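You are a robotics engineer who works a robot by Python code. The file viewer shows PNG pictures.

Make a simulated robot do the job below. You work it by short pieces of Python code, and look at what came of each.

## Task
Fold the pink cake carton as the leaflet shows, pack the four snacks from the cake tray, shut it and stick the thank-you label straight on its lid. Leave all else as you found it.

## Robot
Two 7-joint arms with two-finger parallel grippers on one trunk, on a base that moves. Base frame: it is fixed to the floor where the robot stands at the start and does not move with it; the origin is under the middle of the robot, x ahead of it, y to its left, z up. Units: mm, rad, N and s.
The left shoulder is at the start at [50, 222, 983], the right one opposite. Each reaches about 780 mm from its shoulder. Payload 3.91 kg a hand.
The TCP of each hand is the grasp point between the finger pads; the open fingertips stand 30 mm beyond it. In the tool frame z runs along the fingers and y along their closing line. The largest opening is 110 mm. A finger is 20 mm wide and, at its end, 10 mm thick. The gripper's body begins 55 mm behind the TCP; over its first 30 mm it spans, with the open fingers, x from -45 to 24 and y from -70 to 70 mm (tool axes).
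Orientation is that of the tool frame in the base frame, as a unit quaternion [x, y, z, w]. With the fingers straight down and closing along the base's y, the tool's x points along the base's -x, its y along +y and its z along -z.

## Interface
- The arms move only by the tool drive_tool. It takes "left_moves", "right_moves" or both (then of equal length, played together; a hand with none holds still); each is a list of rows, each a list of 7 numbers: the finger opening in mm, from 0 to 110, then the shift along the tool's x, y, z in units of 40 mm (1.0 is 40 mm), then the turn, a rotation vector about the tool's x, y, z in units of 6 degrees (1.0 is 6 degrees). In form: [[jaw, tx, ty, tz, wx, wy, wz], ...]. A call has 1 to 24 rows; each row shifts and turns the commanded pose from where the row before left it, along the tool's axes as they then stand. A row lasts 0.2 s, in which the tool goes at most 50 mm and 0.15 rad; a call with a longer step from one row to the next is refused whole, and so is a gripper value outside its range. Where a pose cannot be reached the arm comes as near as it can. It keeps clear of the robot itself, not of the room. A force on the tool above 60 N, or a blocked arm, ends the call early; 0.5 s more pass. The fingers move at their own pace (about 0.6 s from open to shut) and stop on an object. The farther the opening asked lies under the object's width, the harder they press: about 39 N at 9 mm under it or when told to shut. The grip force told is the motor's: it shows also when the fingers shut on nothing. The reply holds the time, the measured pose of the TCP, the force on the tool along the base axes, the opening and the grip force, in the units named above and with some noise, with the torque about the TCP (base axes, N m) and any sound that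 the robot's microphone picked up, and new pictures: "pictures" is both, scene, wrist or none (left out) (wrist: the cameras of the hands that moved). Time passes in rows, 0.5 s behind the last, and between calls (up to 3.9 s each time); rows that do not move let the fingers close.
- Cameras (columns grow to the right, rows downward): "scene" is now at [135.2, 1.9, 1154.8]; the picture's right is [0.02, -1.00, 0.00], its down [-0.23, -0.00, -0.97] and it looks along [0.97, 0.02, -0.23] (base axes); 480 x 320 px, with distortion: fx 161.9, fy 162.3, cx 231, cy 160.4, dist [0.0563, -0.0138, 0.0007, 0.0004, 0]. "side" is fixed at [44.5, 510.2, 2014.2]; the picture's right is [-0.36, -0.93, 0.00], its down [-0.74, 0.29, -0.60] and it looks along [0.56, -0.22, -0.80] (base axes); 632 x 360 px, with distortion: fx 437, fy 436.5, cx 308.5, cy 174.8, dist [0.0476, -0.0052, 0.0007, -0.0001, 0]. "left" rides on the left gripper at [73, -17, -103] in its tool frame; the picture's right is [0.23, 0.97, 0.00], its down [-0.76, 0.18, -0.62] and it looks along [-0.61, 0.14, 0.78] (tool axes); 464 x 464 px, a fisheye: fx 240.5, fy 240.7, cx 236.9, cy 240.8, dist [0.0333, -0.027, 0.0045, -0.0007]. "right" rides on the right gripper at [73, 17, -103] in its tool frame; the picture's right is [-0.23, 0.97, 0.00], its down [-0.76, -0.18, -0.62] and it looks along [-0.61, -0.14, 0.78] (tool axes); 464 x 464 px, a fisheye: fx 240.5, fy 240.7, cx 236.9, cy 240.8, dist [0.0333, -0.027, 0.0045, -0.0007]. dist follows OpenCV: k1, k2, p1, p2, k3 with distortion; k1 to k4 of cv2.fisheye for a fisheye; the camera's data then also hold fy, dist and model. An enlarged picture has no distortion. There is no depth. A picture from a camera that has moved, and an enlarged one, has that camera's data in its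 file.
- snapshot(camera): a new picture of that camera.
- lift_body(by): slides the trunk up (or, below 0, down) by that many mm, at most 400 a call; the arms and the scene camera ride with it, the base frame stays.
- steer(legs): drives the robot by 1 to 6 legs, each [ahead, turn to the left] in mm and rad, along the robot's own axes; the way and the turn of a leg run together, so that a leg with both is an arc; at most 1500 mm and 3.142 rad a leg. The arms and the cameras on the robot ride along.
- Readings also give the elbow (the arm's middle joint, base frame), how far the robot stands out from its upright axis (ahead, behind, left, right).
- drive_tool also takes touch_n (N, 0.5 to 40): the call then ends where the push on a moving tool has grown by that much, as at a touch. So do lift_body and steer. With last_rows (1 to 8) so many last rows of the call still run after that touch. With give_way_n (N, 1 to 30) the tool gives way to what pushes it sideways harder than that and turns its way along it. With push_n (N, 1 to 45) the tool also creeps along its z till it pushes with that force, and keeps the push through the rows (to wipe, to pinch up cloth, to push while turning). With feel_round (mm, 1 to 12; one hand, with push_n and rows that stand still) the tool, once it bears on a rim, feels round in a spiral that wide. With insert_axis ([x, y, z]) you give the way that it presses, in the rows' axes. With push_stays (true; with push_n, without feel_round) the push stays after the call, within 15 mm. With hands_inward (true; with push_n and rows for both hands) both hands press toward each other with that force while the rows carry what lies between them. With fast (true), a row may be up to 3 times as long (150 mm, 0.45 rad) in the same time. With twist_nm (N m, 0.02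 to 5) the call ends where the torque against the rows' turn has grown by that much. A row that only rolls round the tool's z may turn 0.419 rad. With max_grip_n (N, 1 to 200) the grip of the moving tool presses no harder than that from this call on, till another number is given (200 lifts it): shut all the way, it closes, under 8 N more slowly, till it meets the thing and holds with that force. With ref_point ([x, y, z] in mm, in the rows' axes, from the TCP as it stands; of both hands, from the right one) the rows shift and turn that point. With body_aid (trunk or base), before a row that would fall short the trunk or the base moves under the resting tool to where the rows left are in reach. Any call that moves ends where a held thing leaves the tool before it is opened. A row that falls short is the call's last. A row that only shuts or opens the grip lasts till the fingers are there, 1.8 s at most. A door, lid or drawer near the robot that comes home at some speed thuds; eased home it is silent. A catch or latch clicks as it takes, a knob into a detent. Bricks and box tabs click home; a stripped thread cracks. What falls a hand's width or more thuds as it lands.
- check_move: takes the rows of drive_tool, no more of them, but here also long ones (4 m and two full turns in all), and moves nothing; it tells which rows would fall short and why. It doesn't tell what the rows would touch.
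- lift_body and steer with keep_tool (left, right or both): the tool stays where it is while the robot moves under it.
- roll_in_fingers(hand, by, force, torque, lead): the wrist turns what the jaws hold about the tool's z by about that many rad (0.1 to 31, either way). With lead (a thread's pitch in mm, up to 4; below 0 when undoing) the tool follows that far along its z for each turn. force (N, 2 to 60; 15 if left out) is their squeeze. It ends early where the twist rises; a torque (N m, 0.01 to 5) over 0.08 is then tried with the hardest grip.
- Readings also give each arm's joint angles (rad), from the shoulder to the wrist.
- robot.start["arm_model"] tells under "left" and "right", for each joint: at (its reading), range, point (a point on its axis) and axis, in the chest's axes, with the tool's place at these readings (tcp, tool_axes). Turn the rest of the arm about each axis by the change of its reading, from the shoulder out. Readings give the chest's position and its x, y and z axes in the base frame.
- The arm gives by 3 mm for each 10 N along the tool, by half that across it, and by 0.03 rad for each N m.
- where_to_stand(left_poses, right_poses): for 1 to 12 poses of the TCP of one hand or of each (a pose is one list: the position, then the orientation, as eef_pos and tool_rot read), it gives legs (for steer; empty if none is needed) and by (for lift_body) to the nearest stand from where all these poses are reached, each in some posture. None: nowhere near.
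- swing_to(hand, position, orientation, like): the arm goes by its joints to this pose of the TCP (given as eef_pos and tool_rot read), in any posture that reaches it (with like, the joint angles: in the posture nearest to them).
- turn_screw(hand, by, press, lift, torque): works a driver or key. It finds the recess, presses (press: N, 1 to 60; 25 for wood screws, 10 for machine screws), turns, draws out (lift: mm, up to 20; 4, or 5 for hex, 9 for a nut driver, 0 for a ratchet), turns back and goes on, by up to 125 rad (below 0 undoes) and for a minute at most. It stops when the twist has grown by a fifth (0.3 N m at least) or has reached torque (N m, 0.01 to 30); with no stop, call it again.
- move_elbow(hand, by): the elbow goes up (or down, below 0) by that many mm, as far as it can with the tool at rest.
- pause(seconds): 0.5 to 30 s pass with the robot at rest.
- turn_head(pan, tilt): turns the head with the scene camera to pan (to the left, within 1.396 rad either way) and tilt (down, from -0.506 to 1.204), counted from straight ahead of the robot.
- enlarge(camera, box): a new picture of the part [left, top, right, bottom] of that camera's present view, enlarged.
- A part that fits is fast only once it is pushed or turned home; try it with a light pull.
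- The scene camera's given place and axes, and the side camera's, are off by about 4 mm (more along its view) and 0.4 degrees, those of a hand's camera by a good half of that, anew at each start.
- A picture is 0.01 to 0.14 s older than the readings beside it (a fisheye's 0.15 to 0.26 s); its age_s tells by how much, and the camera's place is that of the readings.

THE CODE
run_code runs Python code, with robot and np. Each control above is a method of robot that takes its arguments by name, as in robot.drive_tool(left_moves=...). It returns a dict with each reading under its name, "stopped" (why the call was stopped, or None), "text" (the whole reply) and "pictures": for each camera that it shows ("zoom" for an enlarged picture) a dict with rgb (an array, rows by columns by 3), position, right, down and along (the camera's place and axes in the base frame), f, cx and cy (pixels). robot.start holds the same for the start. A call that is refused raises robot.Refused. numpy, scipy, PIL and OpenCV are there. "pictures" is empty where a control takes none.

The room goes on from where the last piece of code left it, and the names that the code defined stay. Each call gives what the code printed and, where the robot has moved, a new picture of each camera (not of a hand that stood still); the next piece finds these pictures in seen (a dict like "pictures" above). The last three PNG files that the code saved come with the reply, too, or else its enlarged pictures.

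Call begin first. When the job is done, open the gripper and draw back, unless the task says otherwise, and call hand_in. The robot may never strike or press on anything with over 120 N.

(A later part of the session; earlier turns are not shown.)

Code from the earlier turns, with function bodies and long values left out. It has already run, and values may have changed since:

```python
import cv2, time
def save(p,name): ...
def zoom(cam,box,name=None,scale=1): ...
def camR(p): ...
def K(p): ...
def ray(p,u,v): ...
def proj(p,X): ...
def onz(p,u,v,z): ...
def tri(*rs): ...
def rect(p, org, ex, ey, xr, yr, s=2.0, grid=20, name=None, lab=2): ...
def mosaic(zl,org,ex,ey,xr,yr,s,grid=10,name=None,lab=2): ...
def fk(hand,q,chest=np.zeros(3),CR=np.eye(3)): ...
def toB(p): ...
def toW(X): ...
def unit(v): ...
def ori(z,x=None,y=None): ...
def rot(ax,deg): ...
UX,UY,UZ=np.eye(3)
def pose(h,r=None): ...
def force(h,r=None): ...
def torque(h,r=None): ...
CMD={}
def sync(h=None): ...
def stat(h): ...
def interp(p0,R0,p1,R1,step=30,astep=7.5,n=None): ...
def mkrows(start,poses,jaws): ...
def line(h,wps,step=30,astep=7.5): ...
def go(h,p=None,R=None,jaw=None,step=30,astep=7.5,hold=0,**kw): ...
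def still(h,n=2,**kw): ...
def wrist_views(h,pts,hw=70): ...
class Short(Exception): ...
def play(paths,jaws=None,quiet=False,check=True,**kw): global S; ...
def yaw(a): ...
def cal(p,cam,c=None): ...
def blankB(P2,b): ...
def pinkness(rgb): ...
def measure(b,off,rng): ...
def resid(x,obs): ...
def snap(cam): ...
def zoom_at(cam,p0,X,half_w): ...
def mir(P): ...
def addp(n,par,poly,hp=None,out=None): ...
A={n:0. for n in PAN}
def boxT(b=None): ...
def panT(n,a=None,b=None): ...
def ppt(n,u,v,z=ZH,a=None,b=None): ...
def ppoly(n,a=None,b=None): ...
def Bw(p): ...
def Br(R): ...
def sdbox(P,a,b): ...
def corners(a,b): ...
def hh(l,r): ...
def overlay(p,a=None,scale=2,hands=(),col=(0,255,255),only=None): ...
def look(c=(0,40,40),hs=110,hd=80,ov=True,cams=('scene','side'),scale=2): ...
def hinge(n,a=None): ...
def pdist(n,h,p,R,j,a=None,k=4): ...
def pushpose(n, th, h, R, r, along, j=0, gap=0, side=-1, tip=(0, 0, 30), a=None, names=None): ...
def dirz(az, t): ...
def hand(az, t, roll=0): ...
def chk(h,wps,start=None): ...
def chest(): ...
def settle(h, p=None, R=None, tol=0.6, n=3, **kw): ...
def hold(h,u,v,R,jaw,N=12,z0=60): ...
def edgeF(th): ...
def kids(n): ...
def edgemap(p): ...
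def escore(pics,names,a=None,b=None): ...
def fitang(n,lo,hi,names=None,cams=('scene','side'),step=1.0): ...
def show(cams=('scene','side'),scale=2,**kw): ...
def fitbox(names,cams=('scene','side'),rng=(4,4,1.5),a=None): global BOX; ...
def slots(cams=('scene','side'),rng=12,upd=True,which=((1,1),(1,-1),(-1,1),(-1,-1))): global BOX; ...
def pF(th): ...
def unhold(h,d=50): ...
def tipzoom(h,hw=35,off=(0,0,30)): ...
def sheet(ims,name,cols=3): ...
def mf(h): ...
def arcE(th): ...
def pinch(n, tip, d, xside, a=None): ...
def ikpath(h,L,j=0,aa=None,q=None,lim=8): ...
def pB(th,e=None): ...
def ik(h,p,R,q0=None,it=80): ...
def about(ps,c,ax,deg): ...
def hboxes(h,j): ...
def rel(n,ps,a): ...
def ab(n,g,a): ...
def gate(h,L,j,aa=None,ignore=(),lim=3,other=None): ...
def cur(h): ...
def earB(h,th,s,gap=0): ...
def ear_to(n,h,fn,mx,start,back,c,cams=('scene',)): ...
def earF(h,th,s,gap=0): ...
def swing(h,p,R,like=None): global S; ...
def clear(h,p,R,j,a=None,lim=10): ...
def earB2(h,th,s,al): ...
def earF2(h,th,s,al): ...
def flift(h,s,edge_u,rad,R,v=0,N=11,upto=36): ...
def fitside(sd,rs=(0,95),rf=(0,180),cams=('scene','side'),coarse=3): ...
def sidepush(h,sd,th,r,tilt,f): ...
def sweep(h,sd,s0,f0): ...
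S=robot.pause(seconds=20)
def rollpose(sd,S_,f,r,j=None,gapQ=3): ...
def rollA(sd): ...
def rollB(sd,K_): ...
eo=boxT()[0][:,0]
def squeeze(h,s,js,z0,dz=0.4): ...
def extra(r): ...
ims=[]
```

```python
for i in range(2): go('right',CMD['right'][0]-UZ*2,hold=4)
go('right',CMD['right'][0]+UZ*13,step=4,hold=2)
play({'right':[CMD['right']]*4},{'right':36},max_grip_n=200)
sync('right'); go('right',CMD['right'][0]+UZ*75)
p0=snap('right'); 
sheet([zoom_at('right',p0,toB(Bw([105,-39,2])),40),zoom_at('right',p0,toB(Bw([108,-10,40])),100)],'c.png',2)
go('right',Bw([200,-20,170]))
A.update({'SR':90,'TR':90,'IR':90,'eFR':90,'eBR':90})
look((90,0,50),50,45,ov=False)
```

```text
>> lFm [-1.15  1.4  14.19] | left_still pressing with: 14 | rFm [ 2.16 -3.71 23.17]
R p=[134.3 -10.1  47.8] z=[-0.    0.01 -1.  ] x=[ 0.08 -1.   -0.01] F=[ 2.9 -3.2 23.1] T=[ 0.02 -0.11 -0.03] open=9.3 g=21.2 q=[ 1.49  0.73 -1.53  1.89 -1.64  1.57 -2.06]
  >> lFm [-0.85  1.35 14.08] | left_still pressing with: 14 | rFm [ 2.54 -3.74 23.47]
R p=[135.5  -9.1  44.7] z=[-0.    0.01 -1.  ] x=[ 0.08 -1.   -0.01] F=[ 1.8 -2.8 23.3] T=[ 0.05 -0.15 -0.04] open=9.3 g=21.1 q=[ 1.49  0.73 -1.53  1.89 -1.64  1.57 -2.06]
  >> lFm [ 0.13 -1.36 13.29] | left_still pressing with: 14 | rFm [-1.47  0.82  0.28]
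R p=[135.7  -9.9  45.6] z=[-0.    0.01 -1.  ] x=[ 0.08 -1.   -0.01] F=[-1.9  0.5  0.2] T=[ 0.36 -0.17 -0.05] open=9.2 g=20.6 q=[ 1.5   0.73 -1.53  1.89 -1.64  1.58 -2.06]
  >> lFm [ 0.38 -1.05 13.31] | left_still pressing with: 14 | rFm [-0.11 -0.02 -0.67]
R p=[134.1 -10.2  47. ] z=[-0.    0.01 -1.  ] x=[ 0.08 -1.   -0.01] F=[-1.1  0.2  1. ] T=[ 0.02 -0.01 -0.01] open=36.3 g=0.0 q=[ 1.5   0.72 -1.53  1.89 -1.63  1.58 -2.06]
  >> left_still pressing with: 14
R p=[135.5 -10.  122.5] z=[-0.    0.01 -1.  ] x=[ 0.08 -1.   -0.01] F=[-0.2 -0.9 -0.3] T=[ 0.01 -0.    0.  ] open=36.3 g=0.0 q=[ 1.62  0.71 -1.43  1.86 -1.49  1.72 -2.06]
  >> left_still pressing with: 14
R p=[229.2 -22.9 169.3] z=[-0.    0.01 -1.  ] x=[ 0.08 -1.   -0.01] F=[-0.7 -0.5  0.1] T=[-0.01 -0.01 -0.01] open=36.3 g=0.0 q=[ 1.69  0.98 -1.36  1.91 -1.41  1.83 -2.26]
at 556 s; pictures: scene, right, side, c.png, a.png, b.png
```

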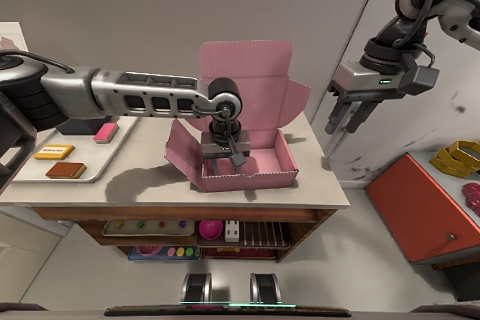

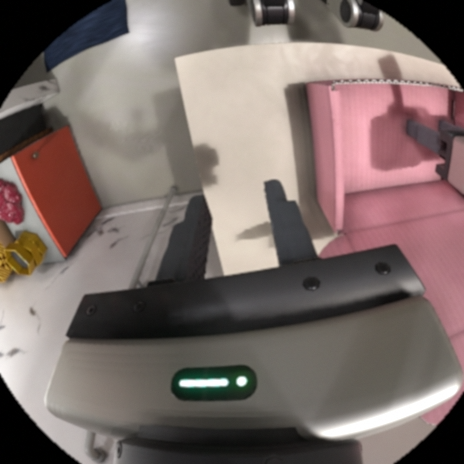

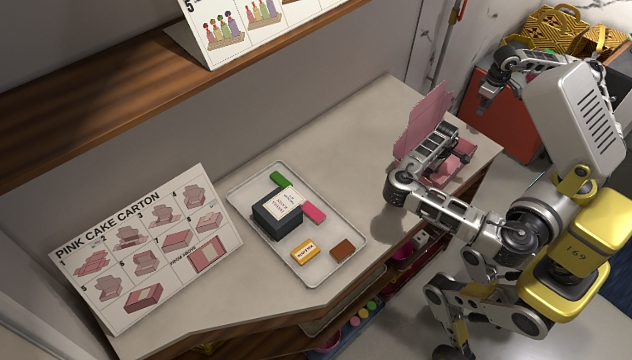

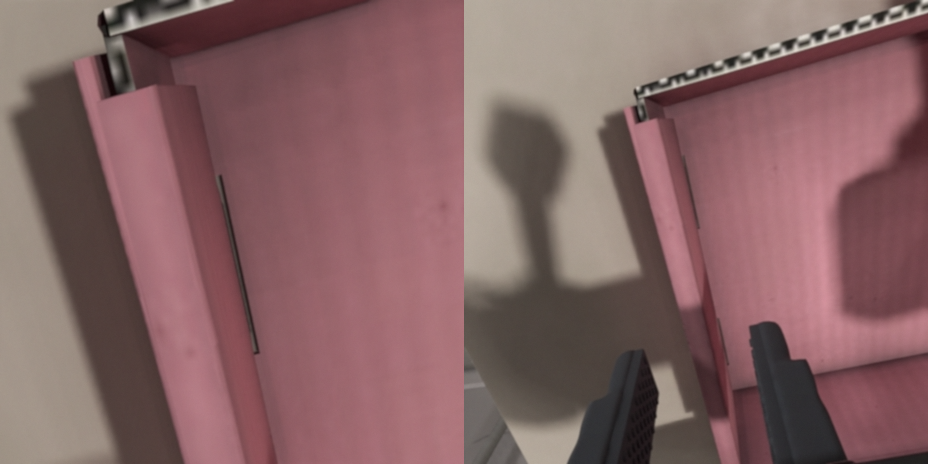

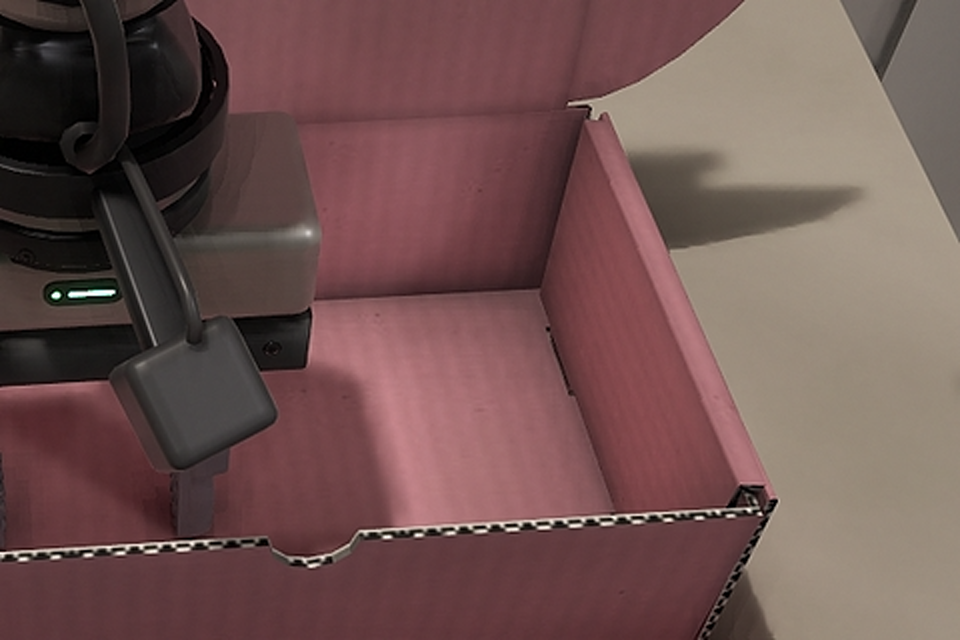

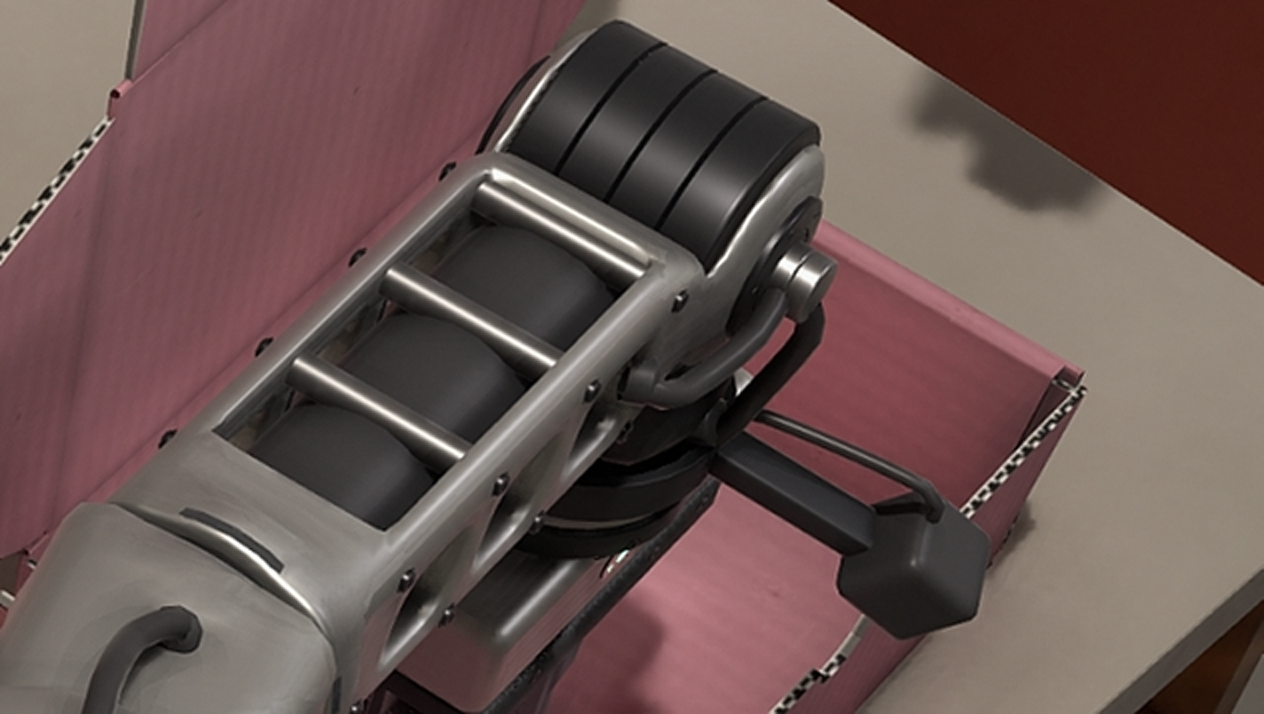

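```python
unhold('left',165)
go('left',[-260,-40,200],Br(yaw(0)),jaw=72)
look((20,20,80),130,90); slots(which=((-1,1),(-1,-1)),upd=False)
fitbox(['F','SR','IR','B','lid','fL','fR','tuck'],rng=(2,2,0.6)); fitang('B',80,95,step=0.5); fitang('F',80,95,step=0.5); fitang('eFL',80,100); fitang('eBL',80,100); fitside('L',(55,80),(0,6)); show()
```

```text
L p=[-261.1  -41.1  198.8] z=[ 0. -0. -1.] x=[ 0.08 -1.    0.  ] F=[0.  0.1 0.1] T=[-0.02 -0.    0.01] open=71.7 g=0.0 q=[ 1.82  1.01 -1.42  1.93 -1.3   1.86 -2.09]
slots: too few 1
BOX [ 26.66 -21.11   4.76] 0.453
B 85.5 score 0.359 median 0.254
F 89.5 score 0.555 median 0.421
eFL 87.0 score 0.393 median 0.345
eBL 87.0 score 0.493 median 0.411
side L [ 0.4 65.   1. ]
at 560 s; pictures: scene, left, side, a.png, b.png
```

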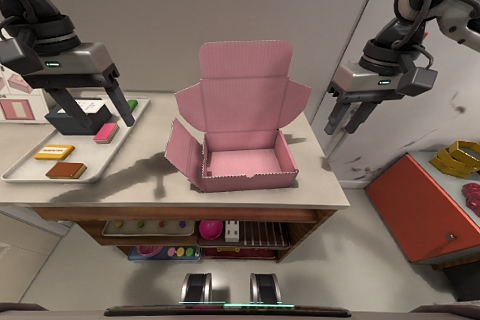

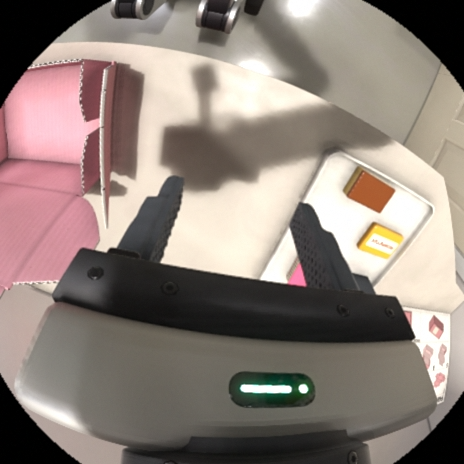

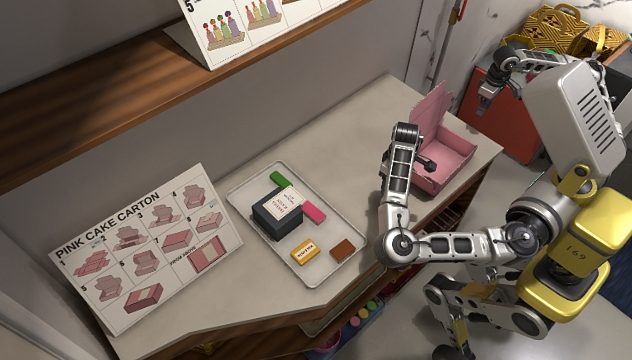

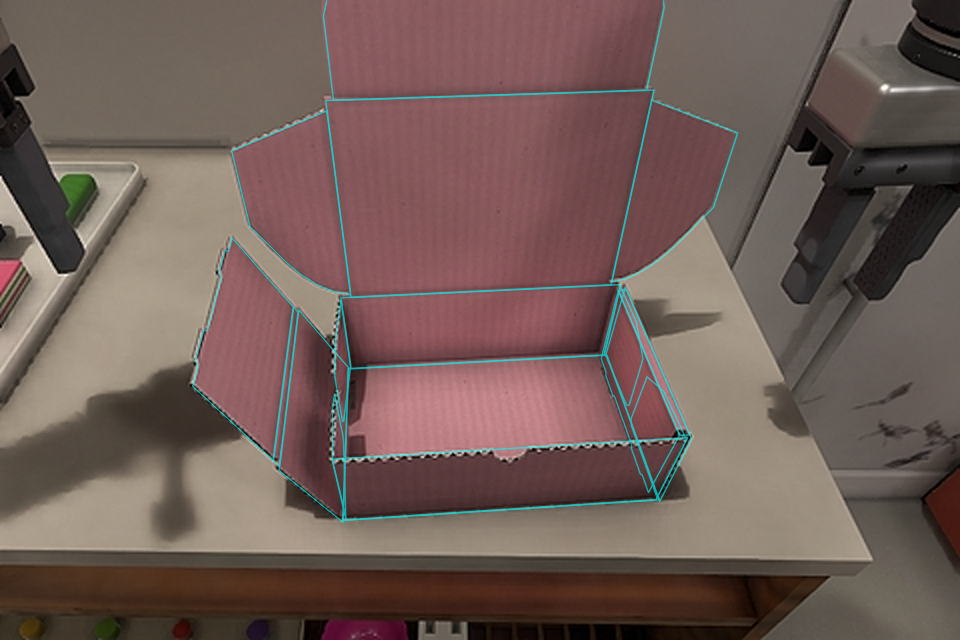

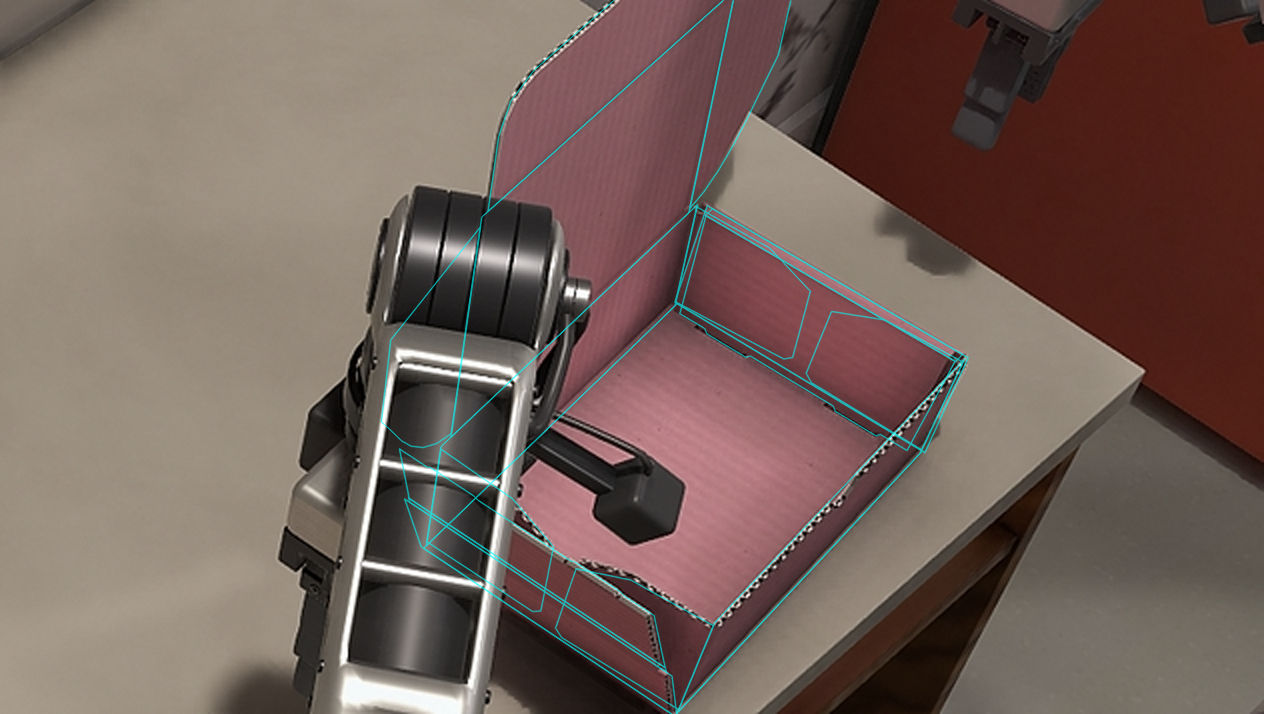

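```python
c=Bw([56,-10,0]); RH=Br(yaw(0))
L=line('right',[([c[0],c[1],140],RH),([c[0],c[1],60],RH)]); assert gate('right',L,50,lim=5)
play({'right':L},{'right':50}); hold('right',c[0],c[1],RH,50,N=14,z0=25)
K_=[(56,0,60),(64,0,60),(73,2,60),(82,6,60),(88,12,60),(90,22,60),(90,34,60),(90,46,60),(90,58,60),(90,70,60),(90,80,61),(90,90,61),(90,98,62),(90,106,62)]
o=[rollpose('L',*k,j=72) for k in K_]; LA=[x[0] for x in o]; aa=[x[2] for x in o]
ok=gate('left',LA,72,aa,ignore=('IL',),other=cur('right'))
p,R=LA[0]; L=line('left',[(p+[-15,0,10],R),(p,R)],step=15); ok&=gate('left',L,72,lim=3); assert ok
play({'left':L}); settle('left',p,R,n=1)
play({'left':LA+[LA[-1]]*2})
look((-80,-20,50),50,45,cams=('scene',)); fitside('L',(80,95),(85,125),cams=('scene',))
KB=[(110,62,10),(115,62,8),(120,62,6),(125,62,4),(130,62,3),(135,62,2),(140,62,1.5),(145,62,1),(150,62,1)]
LB,JB,ab_=rollB('L',KB); print(np.round(JB,1),LB[-1][0]); gate('left',LB,JB,ab_,ignore=('IL',),other=cur('right'))
play({'left':LB+[LB[-1]]*3},{'left':JB},max_grip_n=25)
look((-80,-20,50),50,45,cams=('scene',)); fitside('L',(80,95),(130,165),cams=('scene',)); show(('scene',))
```

```text
clear {'TR': (9.4, 'fin-', 7), 'IR': (9.4, 'fin-', 7), 'eFR': (13.7, 'fin-', 7)}
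R p=[ 82.2 -28.1  58.3] z=[ 0. -0. -1.] x=[ 0.08 -1.    0.  ] F=[ 0.1  0.3 -0.2] T=[0.01 0.04 0.  ] open=50.1 g=0.0 q=[ 1.52  0.58 -1.53  1.9  -1.6   1.6  -1.91]
R p=[ 83.9 -25.1  34.1] z=[-0.  0. -1.] x=[ 0.08 -1.   -0.  ] F=[-0.   0.2 -0.7] T=[-0.   -0.06  0.05] open=50.1 g=0.1 q=[ 1.48  0.59 -1.56  1.89 -1.66  1.55 -1.92]
  >> lFm [ 0.02 -0.24 -0.15] | rFm [ 1.78 -1.94 13.05] | right_still pressing with: 14
R p=[ 83.2 -25.5  33.1] z=[ 0.  0. -1.] x=[ 0.08 -1.   -0.  ] F=[ 1.8 -2.2 15.1] T=[-0.08 -0.14 -0.02] open=50.2 g=0.6 q=[ 1.48  0.58 -1.56  1.89 -1.66  1.55 -1.92]
clear {'hand': (32.8, 'bar', 'bar', 13), 'SL': (9.4, 'tip+', 12), 'TL': (9.4, 'tip+', 12), 'eFL': (10.2, 'tip+', 13), 'eBL': (9.4, 'tip+', 13)}
clear {'IL': (14.2, 'fin-', 5)}
  >> right_still pressing with: 14
L p=[-215.4  -40.1  142. ] z=[ 0. -0. -1.] x=[ 0.08 -1.    0.  ] F=[-0.7  0.4  1. ] T=[-0.   -0.03 -0.04] open=71.7 g=0.1 q=[ 1.73  0.92 -1.49  2.   -1.4   1.71 -1.96]
  >> right_still pressing with: 14
L p=[-213.7  -42.2  138.7] z=[ 0. -0. -1.] x=[ 0.08 -1.    0.  ] F=[ 0.2  0.  -0.4] T=[ 0.02 -0.02  0.  ] open=71.7 g=0.0 q=[ 1.72  0.92 -1.49  2.01 -1.4   1.71 -1.95]
  >> lFm [-0.07  0.08  1.32] | rFm [ 1.93 -1.84 14.74] | right_still pressing with: 14
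L p=[-61.4 -27.6  93.4] z=[ 0. -0. -1.] x=[ 0.08 -1.    0.  ] F=[ 0.7 -0.4  1.8] T=[-0.   -0.06 -0.02] open=71.6 g=0.2 q=[ 1.66  0.43 -1.57  1.81 -1.49  1.59 -1.68]
side L [  0.33  88.   103.  ]
[70.8 67.3 63.4 59.1 55.4 51.4 47.5 43.3 39.2] [-68.69 -29.05  55.23]
clear {'eFL': (-0.1, 'tip+', 7), 'eBL': (-0.1, 'tip+', 7), 'SL': (1.2, 'fin+', 7), 'TL': (1.3, 'fin+', 7), 'hand': (30.2, 'bar', 'bar', 2)}
  >> lFm [ 0.08 -0.07  2.96] | rFm [ 1.33 -1.75 14.36] | right_still pressing with: 14
L p=[-69.6 -28.1  55.4] z=[-0.  0. -1.] x=[ 0.08 -1.   -0.  ] F=[ 0.1 -0.4  2.1] T=[ 0.01 -0.04 -0.04] open=39.6 g=0.9 q=[ 1.59  0.45 -1.62  1.83 -1.57  1.53 -1.68]
side L [  0.22  88.   142.  ]
at 576 s; pictures: scene, right, left, side, a.png
```

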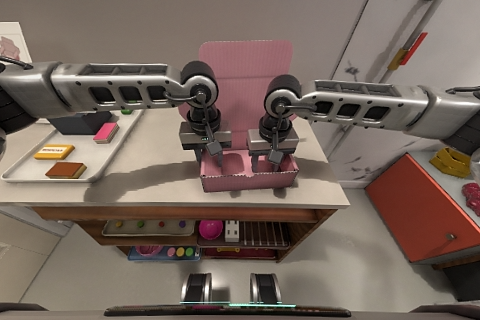

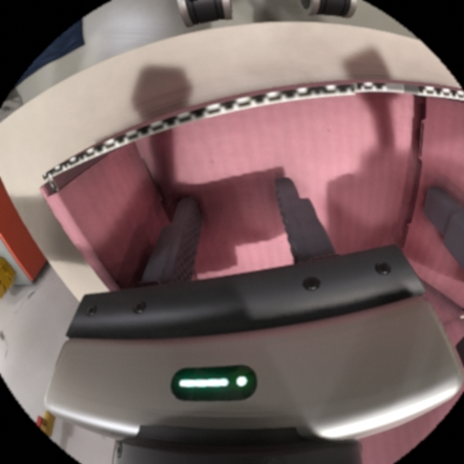

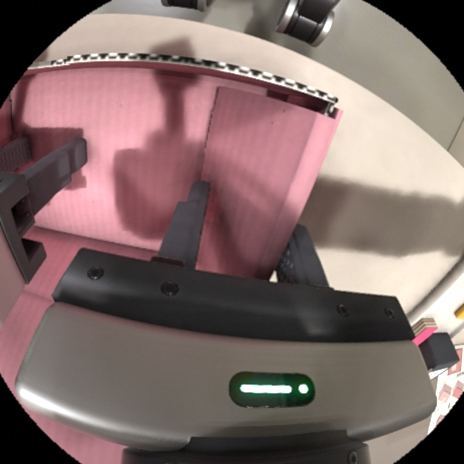

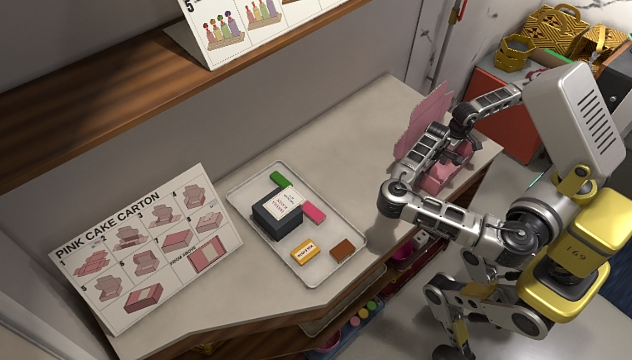

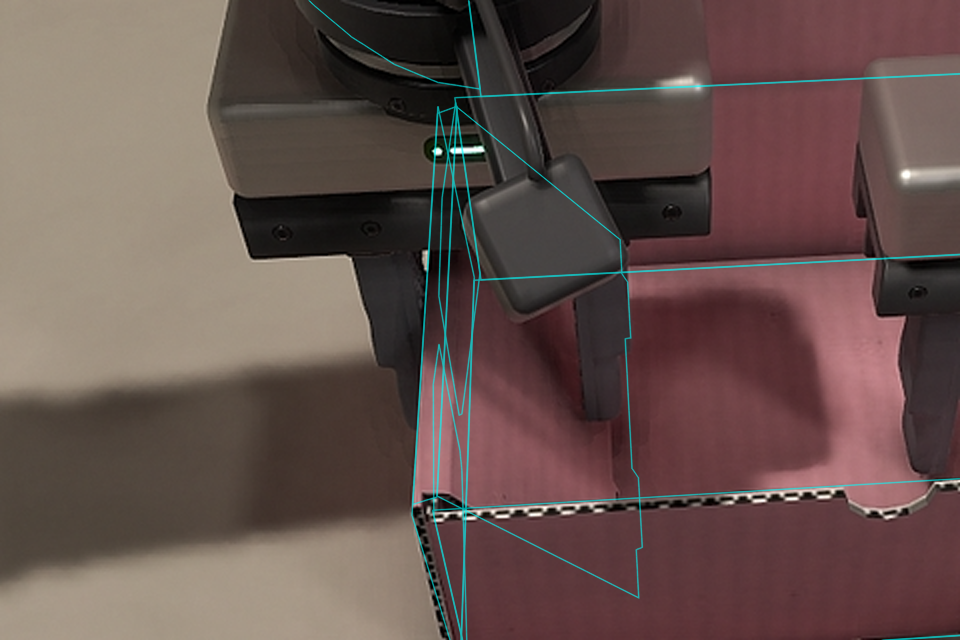

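```python
js=[35,31,27]
L=[(Bw([-(114.8-j/2),0,53.5]),Br(yaw(0))) for j in js]
play({'left':L+[L[-1]]*2},{'left':js},max_grip_n=25)
squeeze('left',-1,[23,19.5,16,12.5,9],53.6,0.3)
play({'left':[CMD['left']]*7},{'left':0},max_grip_n=20)
p0=snap('left'); sheet([zoom_at('left',p0,toB(Bw([-108,-50,30])),50),zoom_at('left',p0,toB(Bw([-108,0,30])),120)],'a.png',2)
```

```text
>> lFm [-0.29  1.1   2.16] | rFm [ 1.95 -1.85 14.29] | right_still pressing with: 14
L p=[-74.  -29.5  54.1] z=[-0.    0.01 -1.  ] x=[ 0.08 -1.   -0.01] F=[-0.3  0.6  2.6] T=[-0.02 -0.02 -0.01] open=27.4 g=1.9 q=[ 1.59  0.47 -1.62  1.85 -1.58  1.52 -1.68]
  >> lFm [-0.84 -1.37  2.85] | rFm [ 1.96 -1.48 14.12] | right_still pressing with: 14
L p=[-77.4 -29.7  54.7] z=[ 0.01  0.01 -1.  ] x=[ 0.08 -1.   -0.01] F=[-2.3 -1.4  1.7] T=[-0.05 -0.34 -0.08] open=25.2 g=9.7 q=[ 1.58  0.48 -1.62  1.85 -1.57  1.52 -1.7 ]
  >> lFm [ 0.18 -2.05  2.96] | rFm [ 1.07 -1.33 14.02] | right_still pressing with: 14
L p=[-77.4 -29.2  54.5] z=[ 0.01  0.   -1.  ] x=[ 0.08 -1.   -0.  ] F=[ 0.5 -2.2  2.1] T=[-0.03 -0.5  -0.04] open=22.9 g=15.1 q=[ 1.58  0.49 -1.62  1.85 -1.57  1.51 -1.7 ]
  >> lFm [2.55 0.83 1.64] | rFm [ 1.14 -0.84 14.11] | right_still pressing with: 14
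L p=[-80.1 -28.9  54.3] z=[ 0.02  0.01 -1.  ] x=[ 0.08 -1.   -0.01] F=[2.9 1.2 2.3] T=[ 0.   -0.53 -0.04] open=21.0 g=19.2 q=[ 1.57  0.5  -1.62  1.86 -1.59  1.5  -1.7 ]
  >> lFm [3.86 0.93 2.66] | rFm [ 1.2  -0.52 14.07] | right_still pressing with: 14
L p=[-80.8 -29.   56.1] z=[ 0.02  0.01 -1.  ] x=[ 0.08 -1.   -0.01] F=[3.2 0.5 2.6] T=[-0.05 -0.69  0.  ] open=18.6 g=20.9 q=[ 1.57  0.5  -1.62  1.86 -1.58  1.5  -1.71]
  >> lFm [4.63 0.35 3.05] | rFm [ 0.9  -0.97 14.08] | right_still pressing with: 14
L p=[-83.2 -28.8  56.2] z=[ 0.02  0.01 -1.  ] x=[ 0.08 -1.   -0.  ] F=[ 4.1 -0.5  2.2] T=[ 0.18 -0.48  0.04] open=15.3 g=20.7 q=[ 1.57  0.51 -1.62  1.86 -1.58  1.5  -1.71]
  >> lFm [ 3.24 -0.28  3.48] | rFm [ 0.75 -0.78 14.1 ] | right_still pressing with: 14
L p=[-83.3 -28.7  56.2] z=[ 0.02  0.01 -1.  ] x=[ 0.08 -1.   -0.  ] F=[2.6 0.4 3.7] T=[ 0.16 -0.51  0.02] open=15.2 g=19.3 q=[ 1.57  0.51 -1.62  1.86 -1.58  1.5  -1.71]
at 584 s; pictures: scene, left, side, a.png
```

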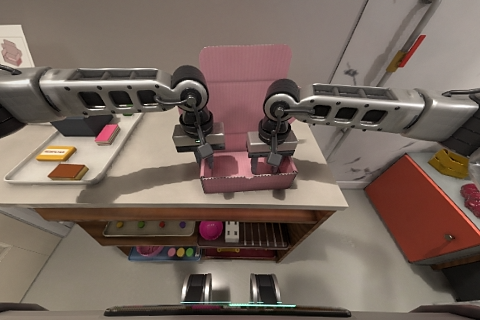

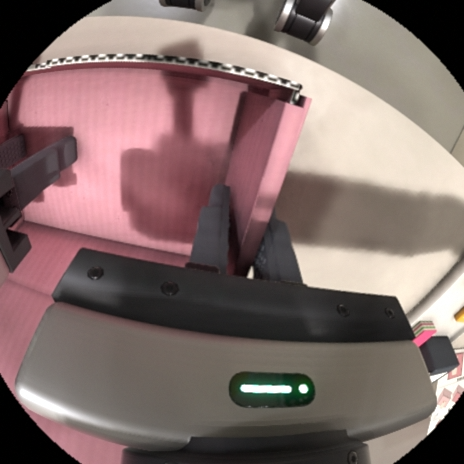

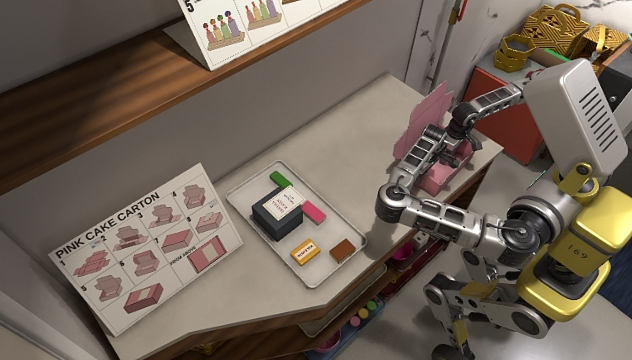

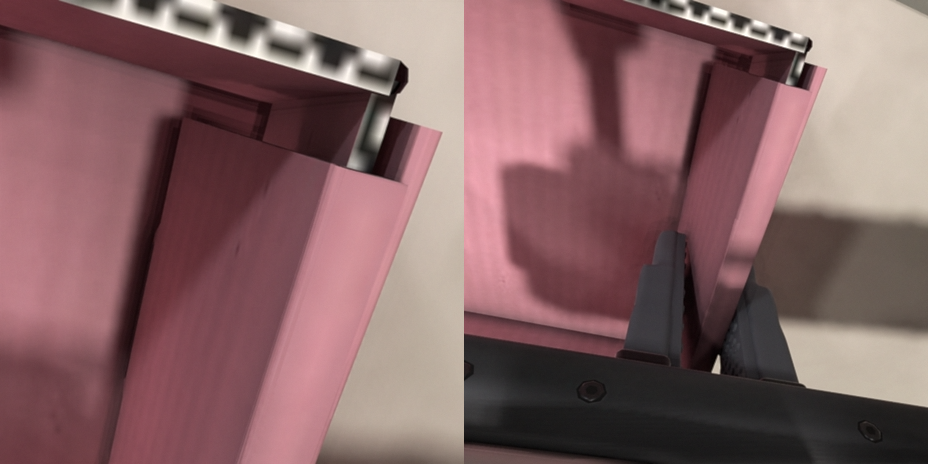

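```python
go('left',CMD['left'][0]+UZ*2.5+eo*0.8,hold=2)
play({'left':[CMD['left']]*8},{'left':0},max_grip_n=31)
still('left',5)
p0=snap('left'); sheet([zoom_at('left',p0,toB(Bw([-108,-50,30])),50),zoom_at('left',p0,toB(Bw([-108,0,30])),120)],'a.png',2)
```

```text
>> lFm [ 0.18  1.35 -0.97] | rFm [ 1.64 -1.3  14.19] | right_still pressing with: 14
L p=[-84.6 -29.4  57.7] z=[ 0.    0.01 -1.  ] x=[ 0.08 -1.   -0.01] F=[-2.8  1.9 -1.4] T=[ 0.03 -0.33 -0.02] open=10.0 g=17.5 q=[ 1.58  0.5  -1.63  1.86 -1.58  1.52 -1.7 ]
  >> lFm [-2.55 -0.52 -0.74] | rFm [ 1.22 -1.35 14.42] | right_still pressing with: 14
L p=[-84.9 -29.4  57.7] z=[-0.01  0.   -1.  ] x=[ 0.08 -1.   -0.01] F=[-1.8 -0.2 -0.8] T=[ 0.02 -0.01  0.05] open=8.8 g=29.5 q=[ 1.58  0.5  -1.63  1.86 -1.58  1.52 -1.7 ]
  >> lFm [-2.24 -0.89 -0.62] | rFm [ 1.28 -1.26 14.35] | right_still pressing with: 14
L p=[-84.9 -29.4  57.7] z=[-0.01  0.   -1.  ] x=[ 0.08 -1.   -0.01] F=[-2.3 -1.3 -1.3] T=[ 0.    0.   -0.01] open=8.8 g=29.6 q=[ 1.58  0.5  -1.63  1.86 -1.58  1.52 -1.7 ]
at 588 s; pictures: scene, left, side, a.png
```

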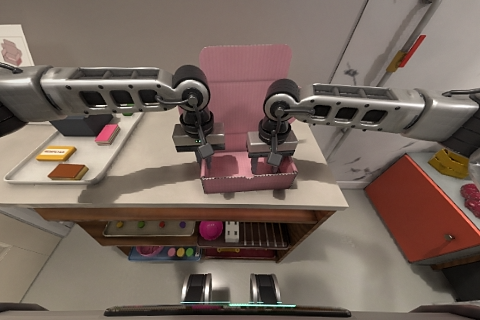

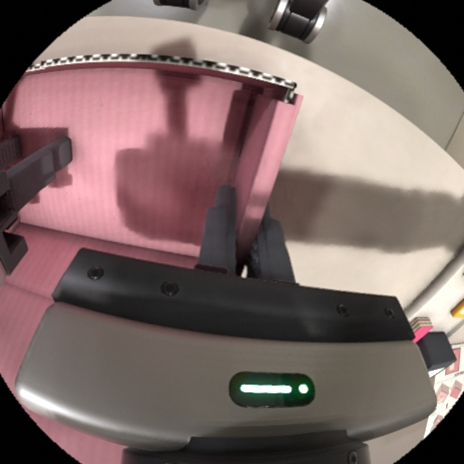

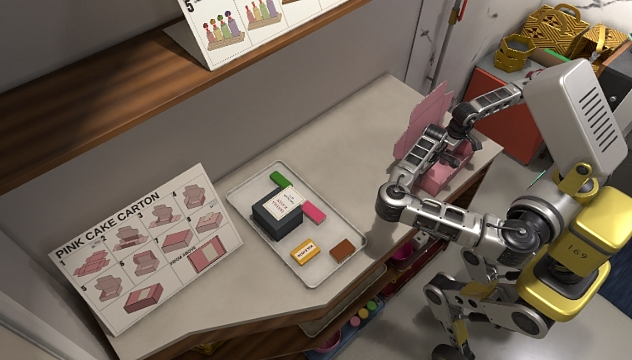

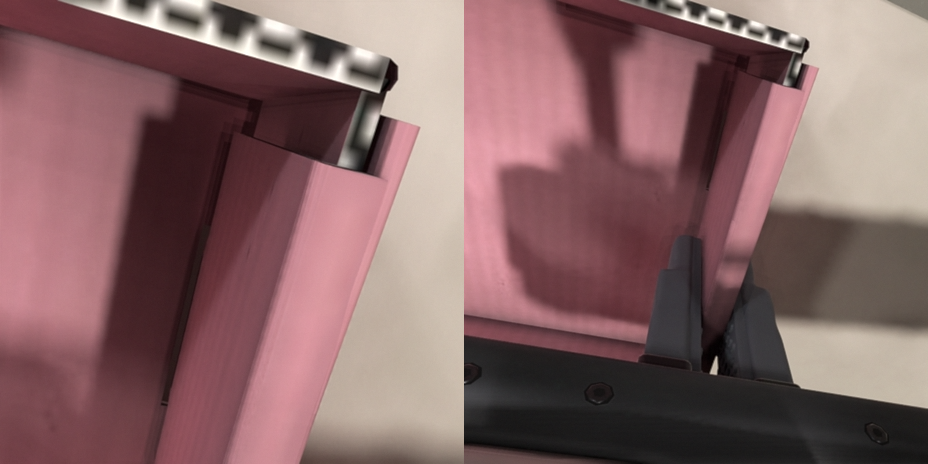

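```python
go('left',CMD['left'][0]-eo*0.8,hold=3,max_grip_n=18)
n=0;zz=0;clicks=0
for i in range(14):
    go('left',CMD['left'][0]-UZ*2,hold=3); zz+=2
    clicks+=S['text'].count('click')
    if clicks: n+=1
    if mf('left')[2]>36 or n>=3: break
print(zz,clicks)
```

```text
>> lFm [-2.37 -0.85 -0.78] | rFm [ 1.49 -1.4  14.06] | right_still pressing with: 14
L p=[-84.9 -29.4  57.7] z=[-0.01  0.   -1.  ] x=[ 0.08 -1.   -0.01] F=[-2.9 -0.5 -0.6] T=[-0.04 -0.01  0.  ] open=8.8 g=20.5 q=[ 1.58  0.5  -1.63  1.86 -1.58  1.52 -1.7 ]
  >> lFm [-3.04  1.4   3.4 ] | rFm [ 1.87 -1.23 13.95] | right_still pressing with: 14
L p=[-84.9 -29.4  57.7] z=[-0.01  0.   -1.  ] x=[ 0.08 -1.   -0.01] F=[-2.7  1.7  2.7] T=[-0.07  0.02 -0.04] open=8.8 g=20.1 q=[ 1.58  0.5  -1.63  1.86 -1.58  1.52 -1.7 ]
  >> lFm [-3.29  0.99  7.78] | rFm [ 1.65 -0.72 13.84] | right_still pressing with: 14
L p=[-84.9 -29.4  57.7] z=[-0.01  0.   -1.  ] x=[ 0.08 -1.   -0.01] F=[-4.3  0.7  7.7] T=[-0.16  0.05 -0.03] open=8.8 g=20.4 q=[ 1.58  0.5  -1.63  1.86 -1.58  1.52 -1.7 ]
  >> lFm [-4.23  0.49 11.66] | rFm [ 1.34 -0.4  13.45] | right_still pressing with: 14
L p=[-84.9 -29.4  57.7] z=[-0.01  0.   -1.  ] x=[ 0.08 -1.   -0.01] F=[-5.   0.5 11.3] T=[-0.19  0.03  0.01] open=8.8 g=20.3 q=[ 1.58  0.5  -1.63  1.86 -1.58  1.52 -1.7 ]
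  >> lFm [-4.63 -0.36 15.18] | rFm [ 1.42 -0.16 13.45] | right_still pressing with: 14
L p=[-84.9 -29.4  57.5] z=[-0.01  0.01 -1.  ] x=[ 0.08 -1.   -0.01] F=[-5.9  0.1 15.6] T=[-0.22  0.06 -0.02] open=8.8 g=20.2 q=[ 1.58  0.5  -1.63  1.86 -1.58  1.52 -1.7 ]
  >> lFm [-5.08 -1.73 17.97] | rFm [ 1.82  0.62 13.57] | right_still pressing with: 14
L p=[-84.4 -29.8  56.5] z=[-0.01  0.01 -1.  ] x=[ 0.08 -1.   -0.01] F=[-5.4 -1.6 19.6] T=[ 0.05  0.09 -0.02] open=9.0 g=19.6 q=[ 1.58  0.5  -1.63  1.86 -1.59  1.52 -1.7 ]
  >> lFm [-6.07 -1.9  21.52] | rFm [ 1.28  1.18 12.93] | right_still pressing with: 14 | heard: click, click
L p=[-84.4 -29.8  56.3] z=[-0.01  0.01 -1.  ] x=[ 0.08 -1.   -0.01] F=[-6.8 -2.  21.4] T=[ 0.01  0.11 -0.01] open=9.0 g=19.3 q=[ 1.58  0.5  -1.63  1.86 -1.59  1.52 -1.7 ]
  >> lFm [-6.61 -4.3  23.03] | rFm [ 0.86  0.92 13.57] | right_still pressing with: 14
L p=[-83.4 -29.5  54.1] z=[-0.    0.01 -1.  ] x=[ 0.08 -1.   -0.01] F=[-6.2 -4.3 22.4] T=[-0.05  0.23  0.03] open=9.1 g=17.9 q=[ 1.57  0.5  -1.63  1.86 -1.59  1.52 -1.71]
  >> lFm [-6.16 -2.3  24.26] | rFm [ 0.22  0.75 14.32] | right_still pressing with: 14 | heard: click, click
L p=[-85.  -29.5  52.3] z=[-0.01  0.01 -1.  ] x=[ 0.08 -1.   -0.01] F=[-6.2 -1.6 20.9] T=[-0.01  0.27 -0.01] open=9.4 g=19.1 q=[ 1.57  0.49 -1.64  1.86 -1.6   1.51 -1.7 ]
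16 4
at 596 s; pictures: scene, left, side
```

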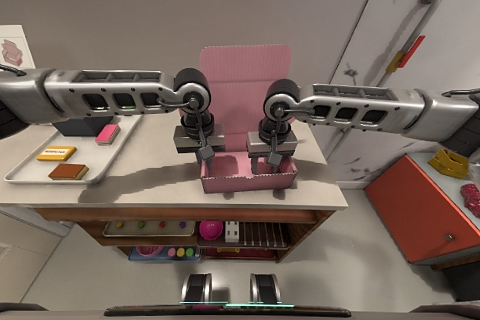

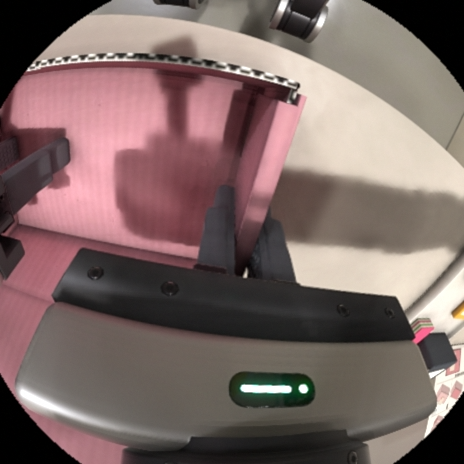

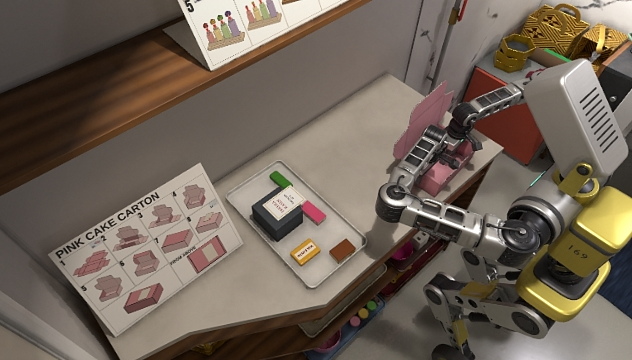

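```python
go('left',CMD['left'][0]+UZ*10.5,step=4,hold=2)
play({'left':[CMD['left']]*4},{'left':36},max_grip_n=200)
sync('left'); go('left',CMD['left'][0]+UZ*75+eo*12)
p0=snap('left'); zl_=zoom_at('left',p0,toB(Bw([-108,-10,30])),100)
go('left',[-270,-40,200])
unhold('right',110); p0=snap('right'); zr_=zoom_at('right',p0,toB(Bw([108,-10,30])),100)
go('right',[280,-40,190]); sheet([zl_,zr_],'c.png',2)
A.update({'SL':90,'TL':90,'IL':90,'eFL':90,'eBL':90})
look((25,20,90),110,70); fitbox(['F','SR','IR','SL','IL','B'],rng=(2,2,0.6)); fitang('B',80,95,step=0.5,names=['B','lid','tuck']); fitang('lid',-10,10,step=0.5); fitang('F',80,95,step=0.5,names=['F']); look((25,0,50),70,55,ov=False)
```

```text
>> lFm [-2.69  0.03  0.02] | rFm [ 0.81 -1.8  13.88] | right_still pressing with: 14
L p=[-85.2 -29.5  52.1] z=[-0.    0.01 -1.  ] x=[ 0.08 -1.   -0.01] F=[-2.7 -0.3 -0.2] T=[ 0.24  0.11 -0.04] open=9.4 g=18.2 q=[ 1.57  0.5  -1.63  1.86 -1.6   1.51 -1.7 ]
  >> lFm [-0.4   0.27 -0.31] | rFm [ 0.19 -1.58 13.8 ] | right_still pressing with: 14
L p=[-82.9 -30.7  52.9] z=[-0.  0. -1.] x=[ 0.08 -1.   -0.  ] F=[-0.1 -0.3 -0.6] T=[0. 0. 0.] open=36.2 g=0.0 q=[ 1.57  0.5  -1.63  1.86 -1.59  1.51 -1.7 ]
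  >> right_still pressing with: 14
L p=[-71.5 -28.7 128. ] z=[-0.  0. -1.] x=[ 0.08 -1.   -0.  ] F=[ 0.2 -0.2 -0.4] T=[-0.   -0.01 -0.03] open=36.2 g=0.1 q=[ 1.69  0.46 -1.52  1.82 -1.44  1.64 -1.7 ]
  >> right_still pressing with: 14
L p=[-270.9  -40.6  198.2] z=[-0.  0. -1.] x=[ 0.08 -1.   -0.  ] F=[ 0.1 -0.  -0.3] T=[-0.04 -0.01  0.01] open=36.2 g=0.1 q=[ 1.78  1.03 -1.4   1.94 -1.34  1.86 -2.12]
R p=[278.1 -37.7 189.5] z=[-0.01  0.   -1.  ] x=[ 0.08 -1.   -0.  ] F=[-0.3  1.  -0.1] T=[ 0.01 -0.    0.01] open=50.1 g=0.0 q=[ 1.69  1.12 -1.29  1.92 -1.38  1.91 -2.38]
BOX [ 24.91 -20.61   4.95] 0.489
B 86.5 score 0.318 median 0.236
lid -0.5 score 0.265 median 0.176
F 89.0 score 0.623 median 0.421
at 606 s; pictures: scene, right, left, side, c.png, a.png, b.png
```

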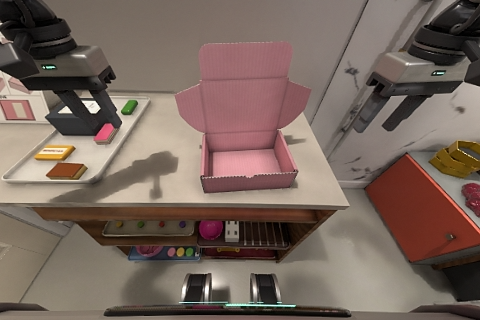

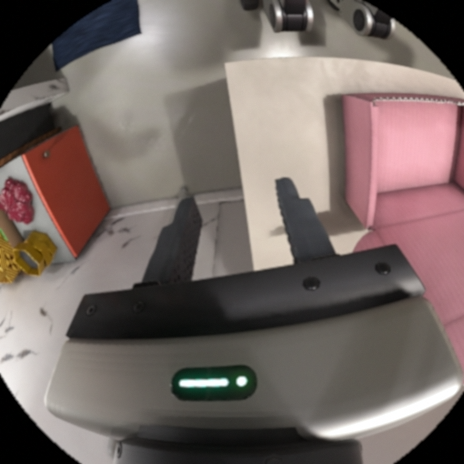

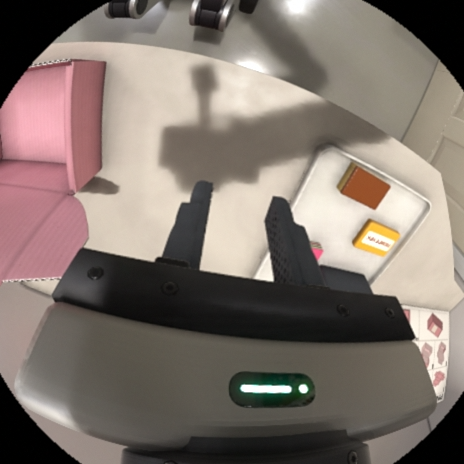

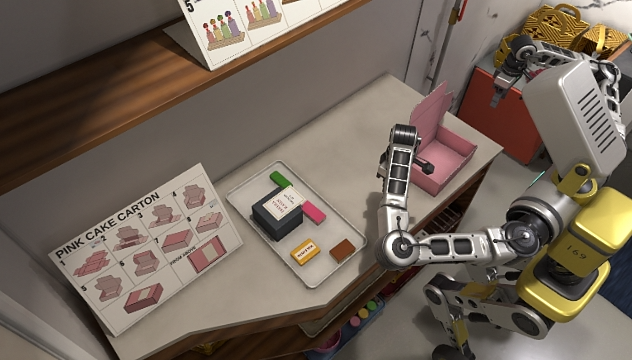

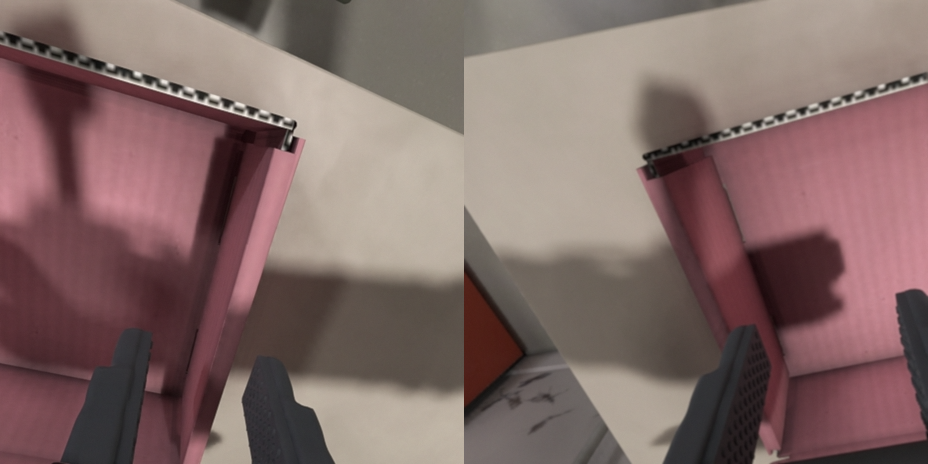

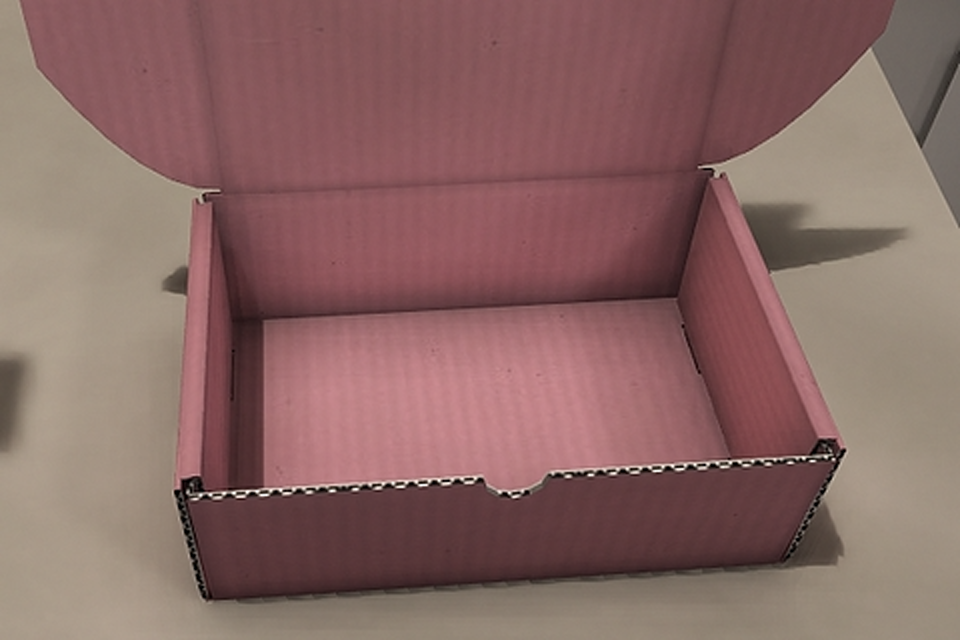

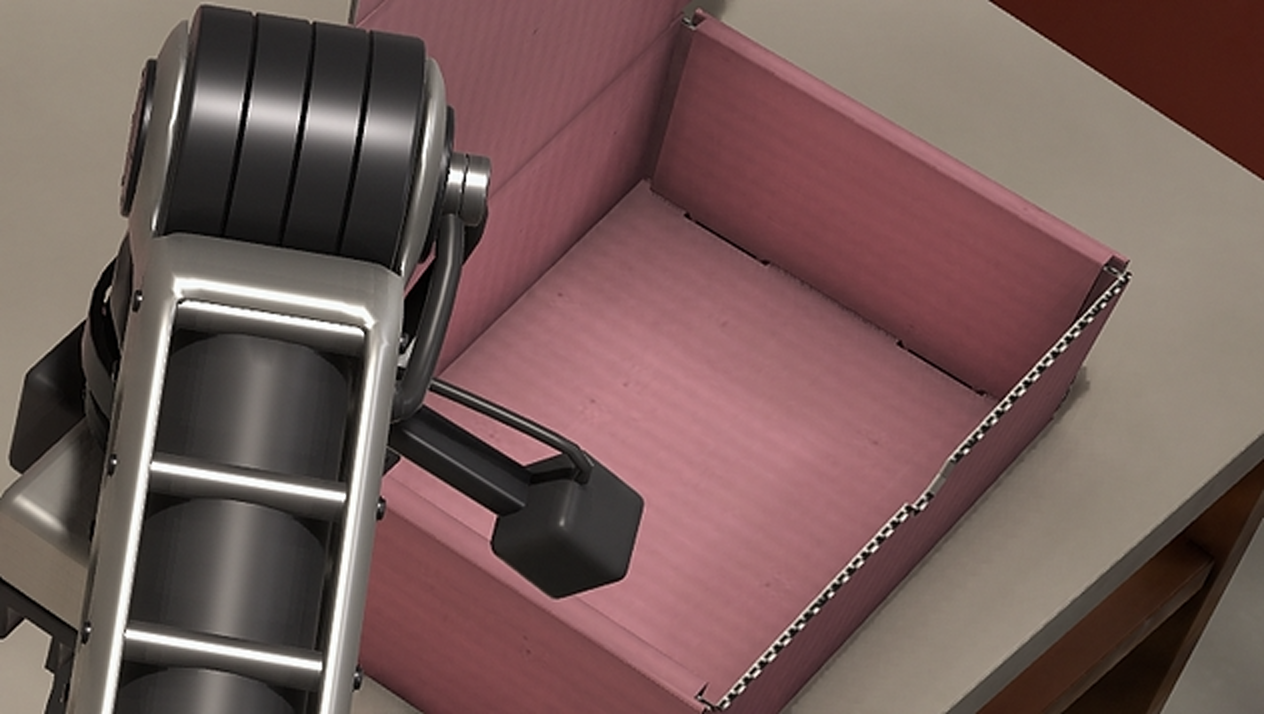

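```python
S=robot.lift_body(by=140); sync(); print(toW(S['chest position']))
def toppinch(h,v=281,u=None,a=None):
    s=-1 if h=='left' else 1
    return pinch('lid',(s*25 if u is None else u,v),(0,-1),(-s,0),a)
p,R=toppinch('left'); print(p,clear('left',p,R,20,lim=12))
w=[(p-R[:,2]*95+[-150,-80,0],R),(p-R[:,2]*95,R),(p,R)]; print(chk('left',w))
def flap(h,th,s,al=236,r=48):
    az=s*np.interp(th,[0,40,90,140],[100,95,80,68]); R=Br(hand(az,18,0))
    return pushpose('f'+('R' if s>0 else 'L'),th,h,R,r,al),R
tt=[-8,20,45,70,90,115,140]; L=[flap('right',t,1) for t in tt]
gate('right',L,0,[{'fR':t} for t in tt],ignore=('fR',),other=(p,R,2)); print(chk('right',[(L[0][0]-L[0][1][:,2]*50,L[0][1])]+L))
```

```text
[ -12.25 -429.63  392.8 ]
[ -7.75  66.79 237.51] {'lid': (8.9, 'tip+'), 'tuck': (6.0, 'bar')}
every row is in reach
clear {'hand': (93.4, 'tip+', 'tip-', 6)}
right hand would fall short: row 2 (row 2: joint 6 at its end (1 is at the shoulder); short by 17.0 mm and 0.14 rad; another posture of the arm reaches the last pose; with body_aid the robot looks for a place from which the rows are in reach)
at 608 s; pictures: scene, right, left, side
```

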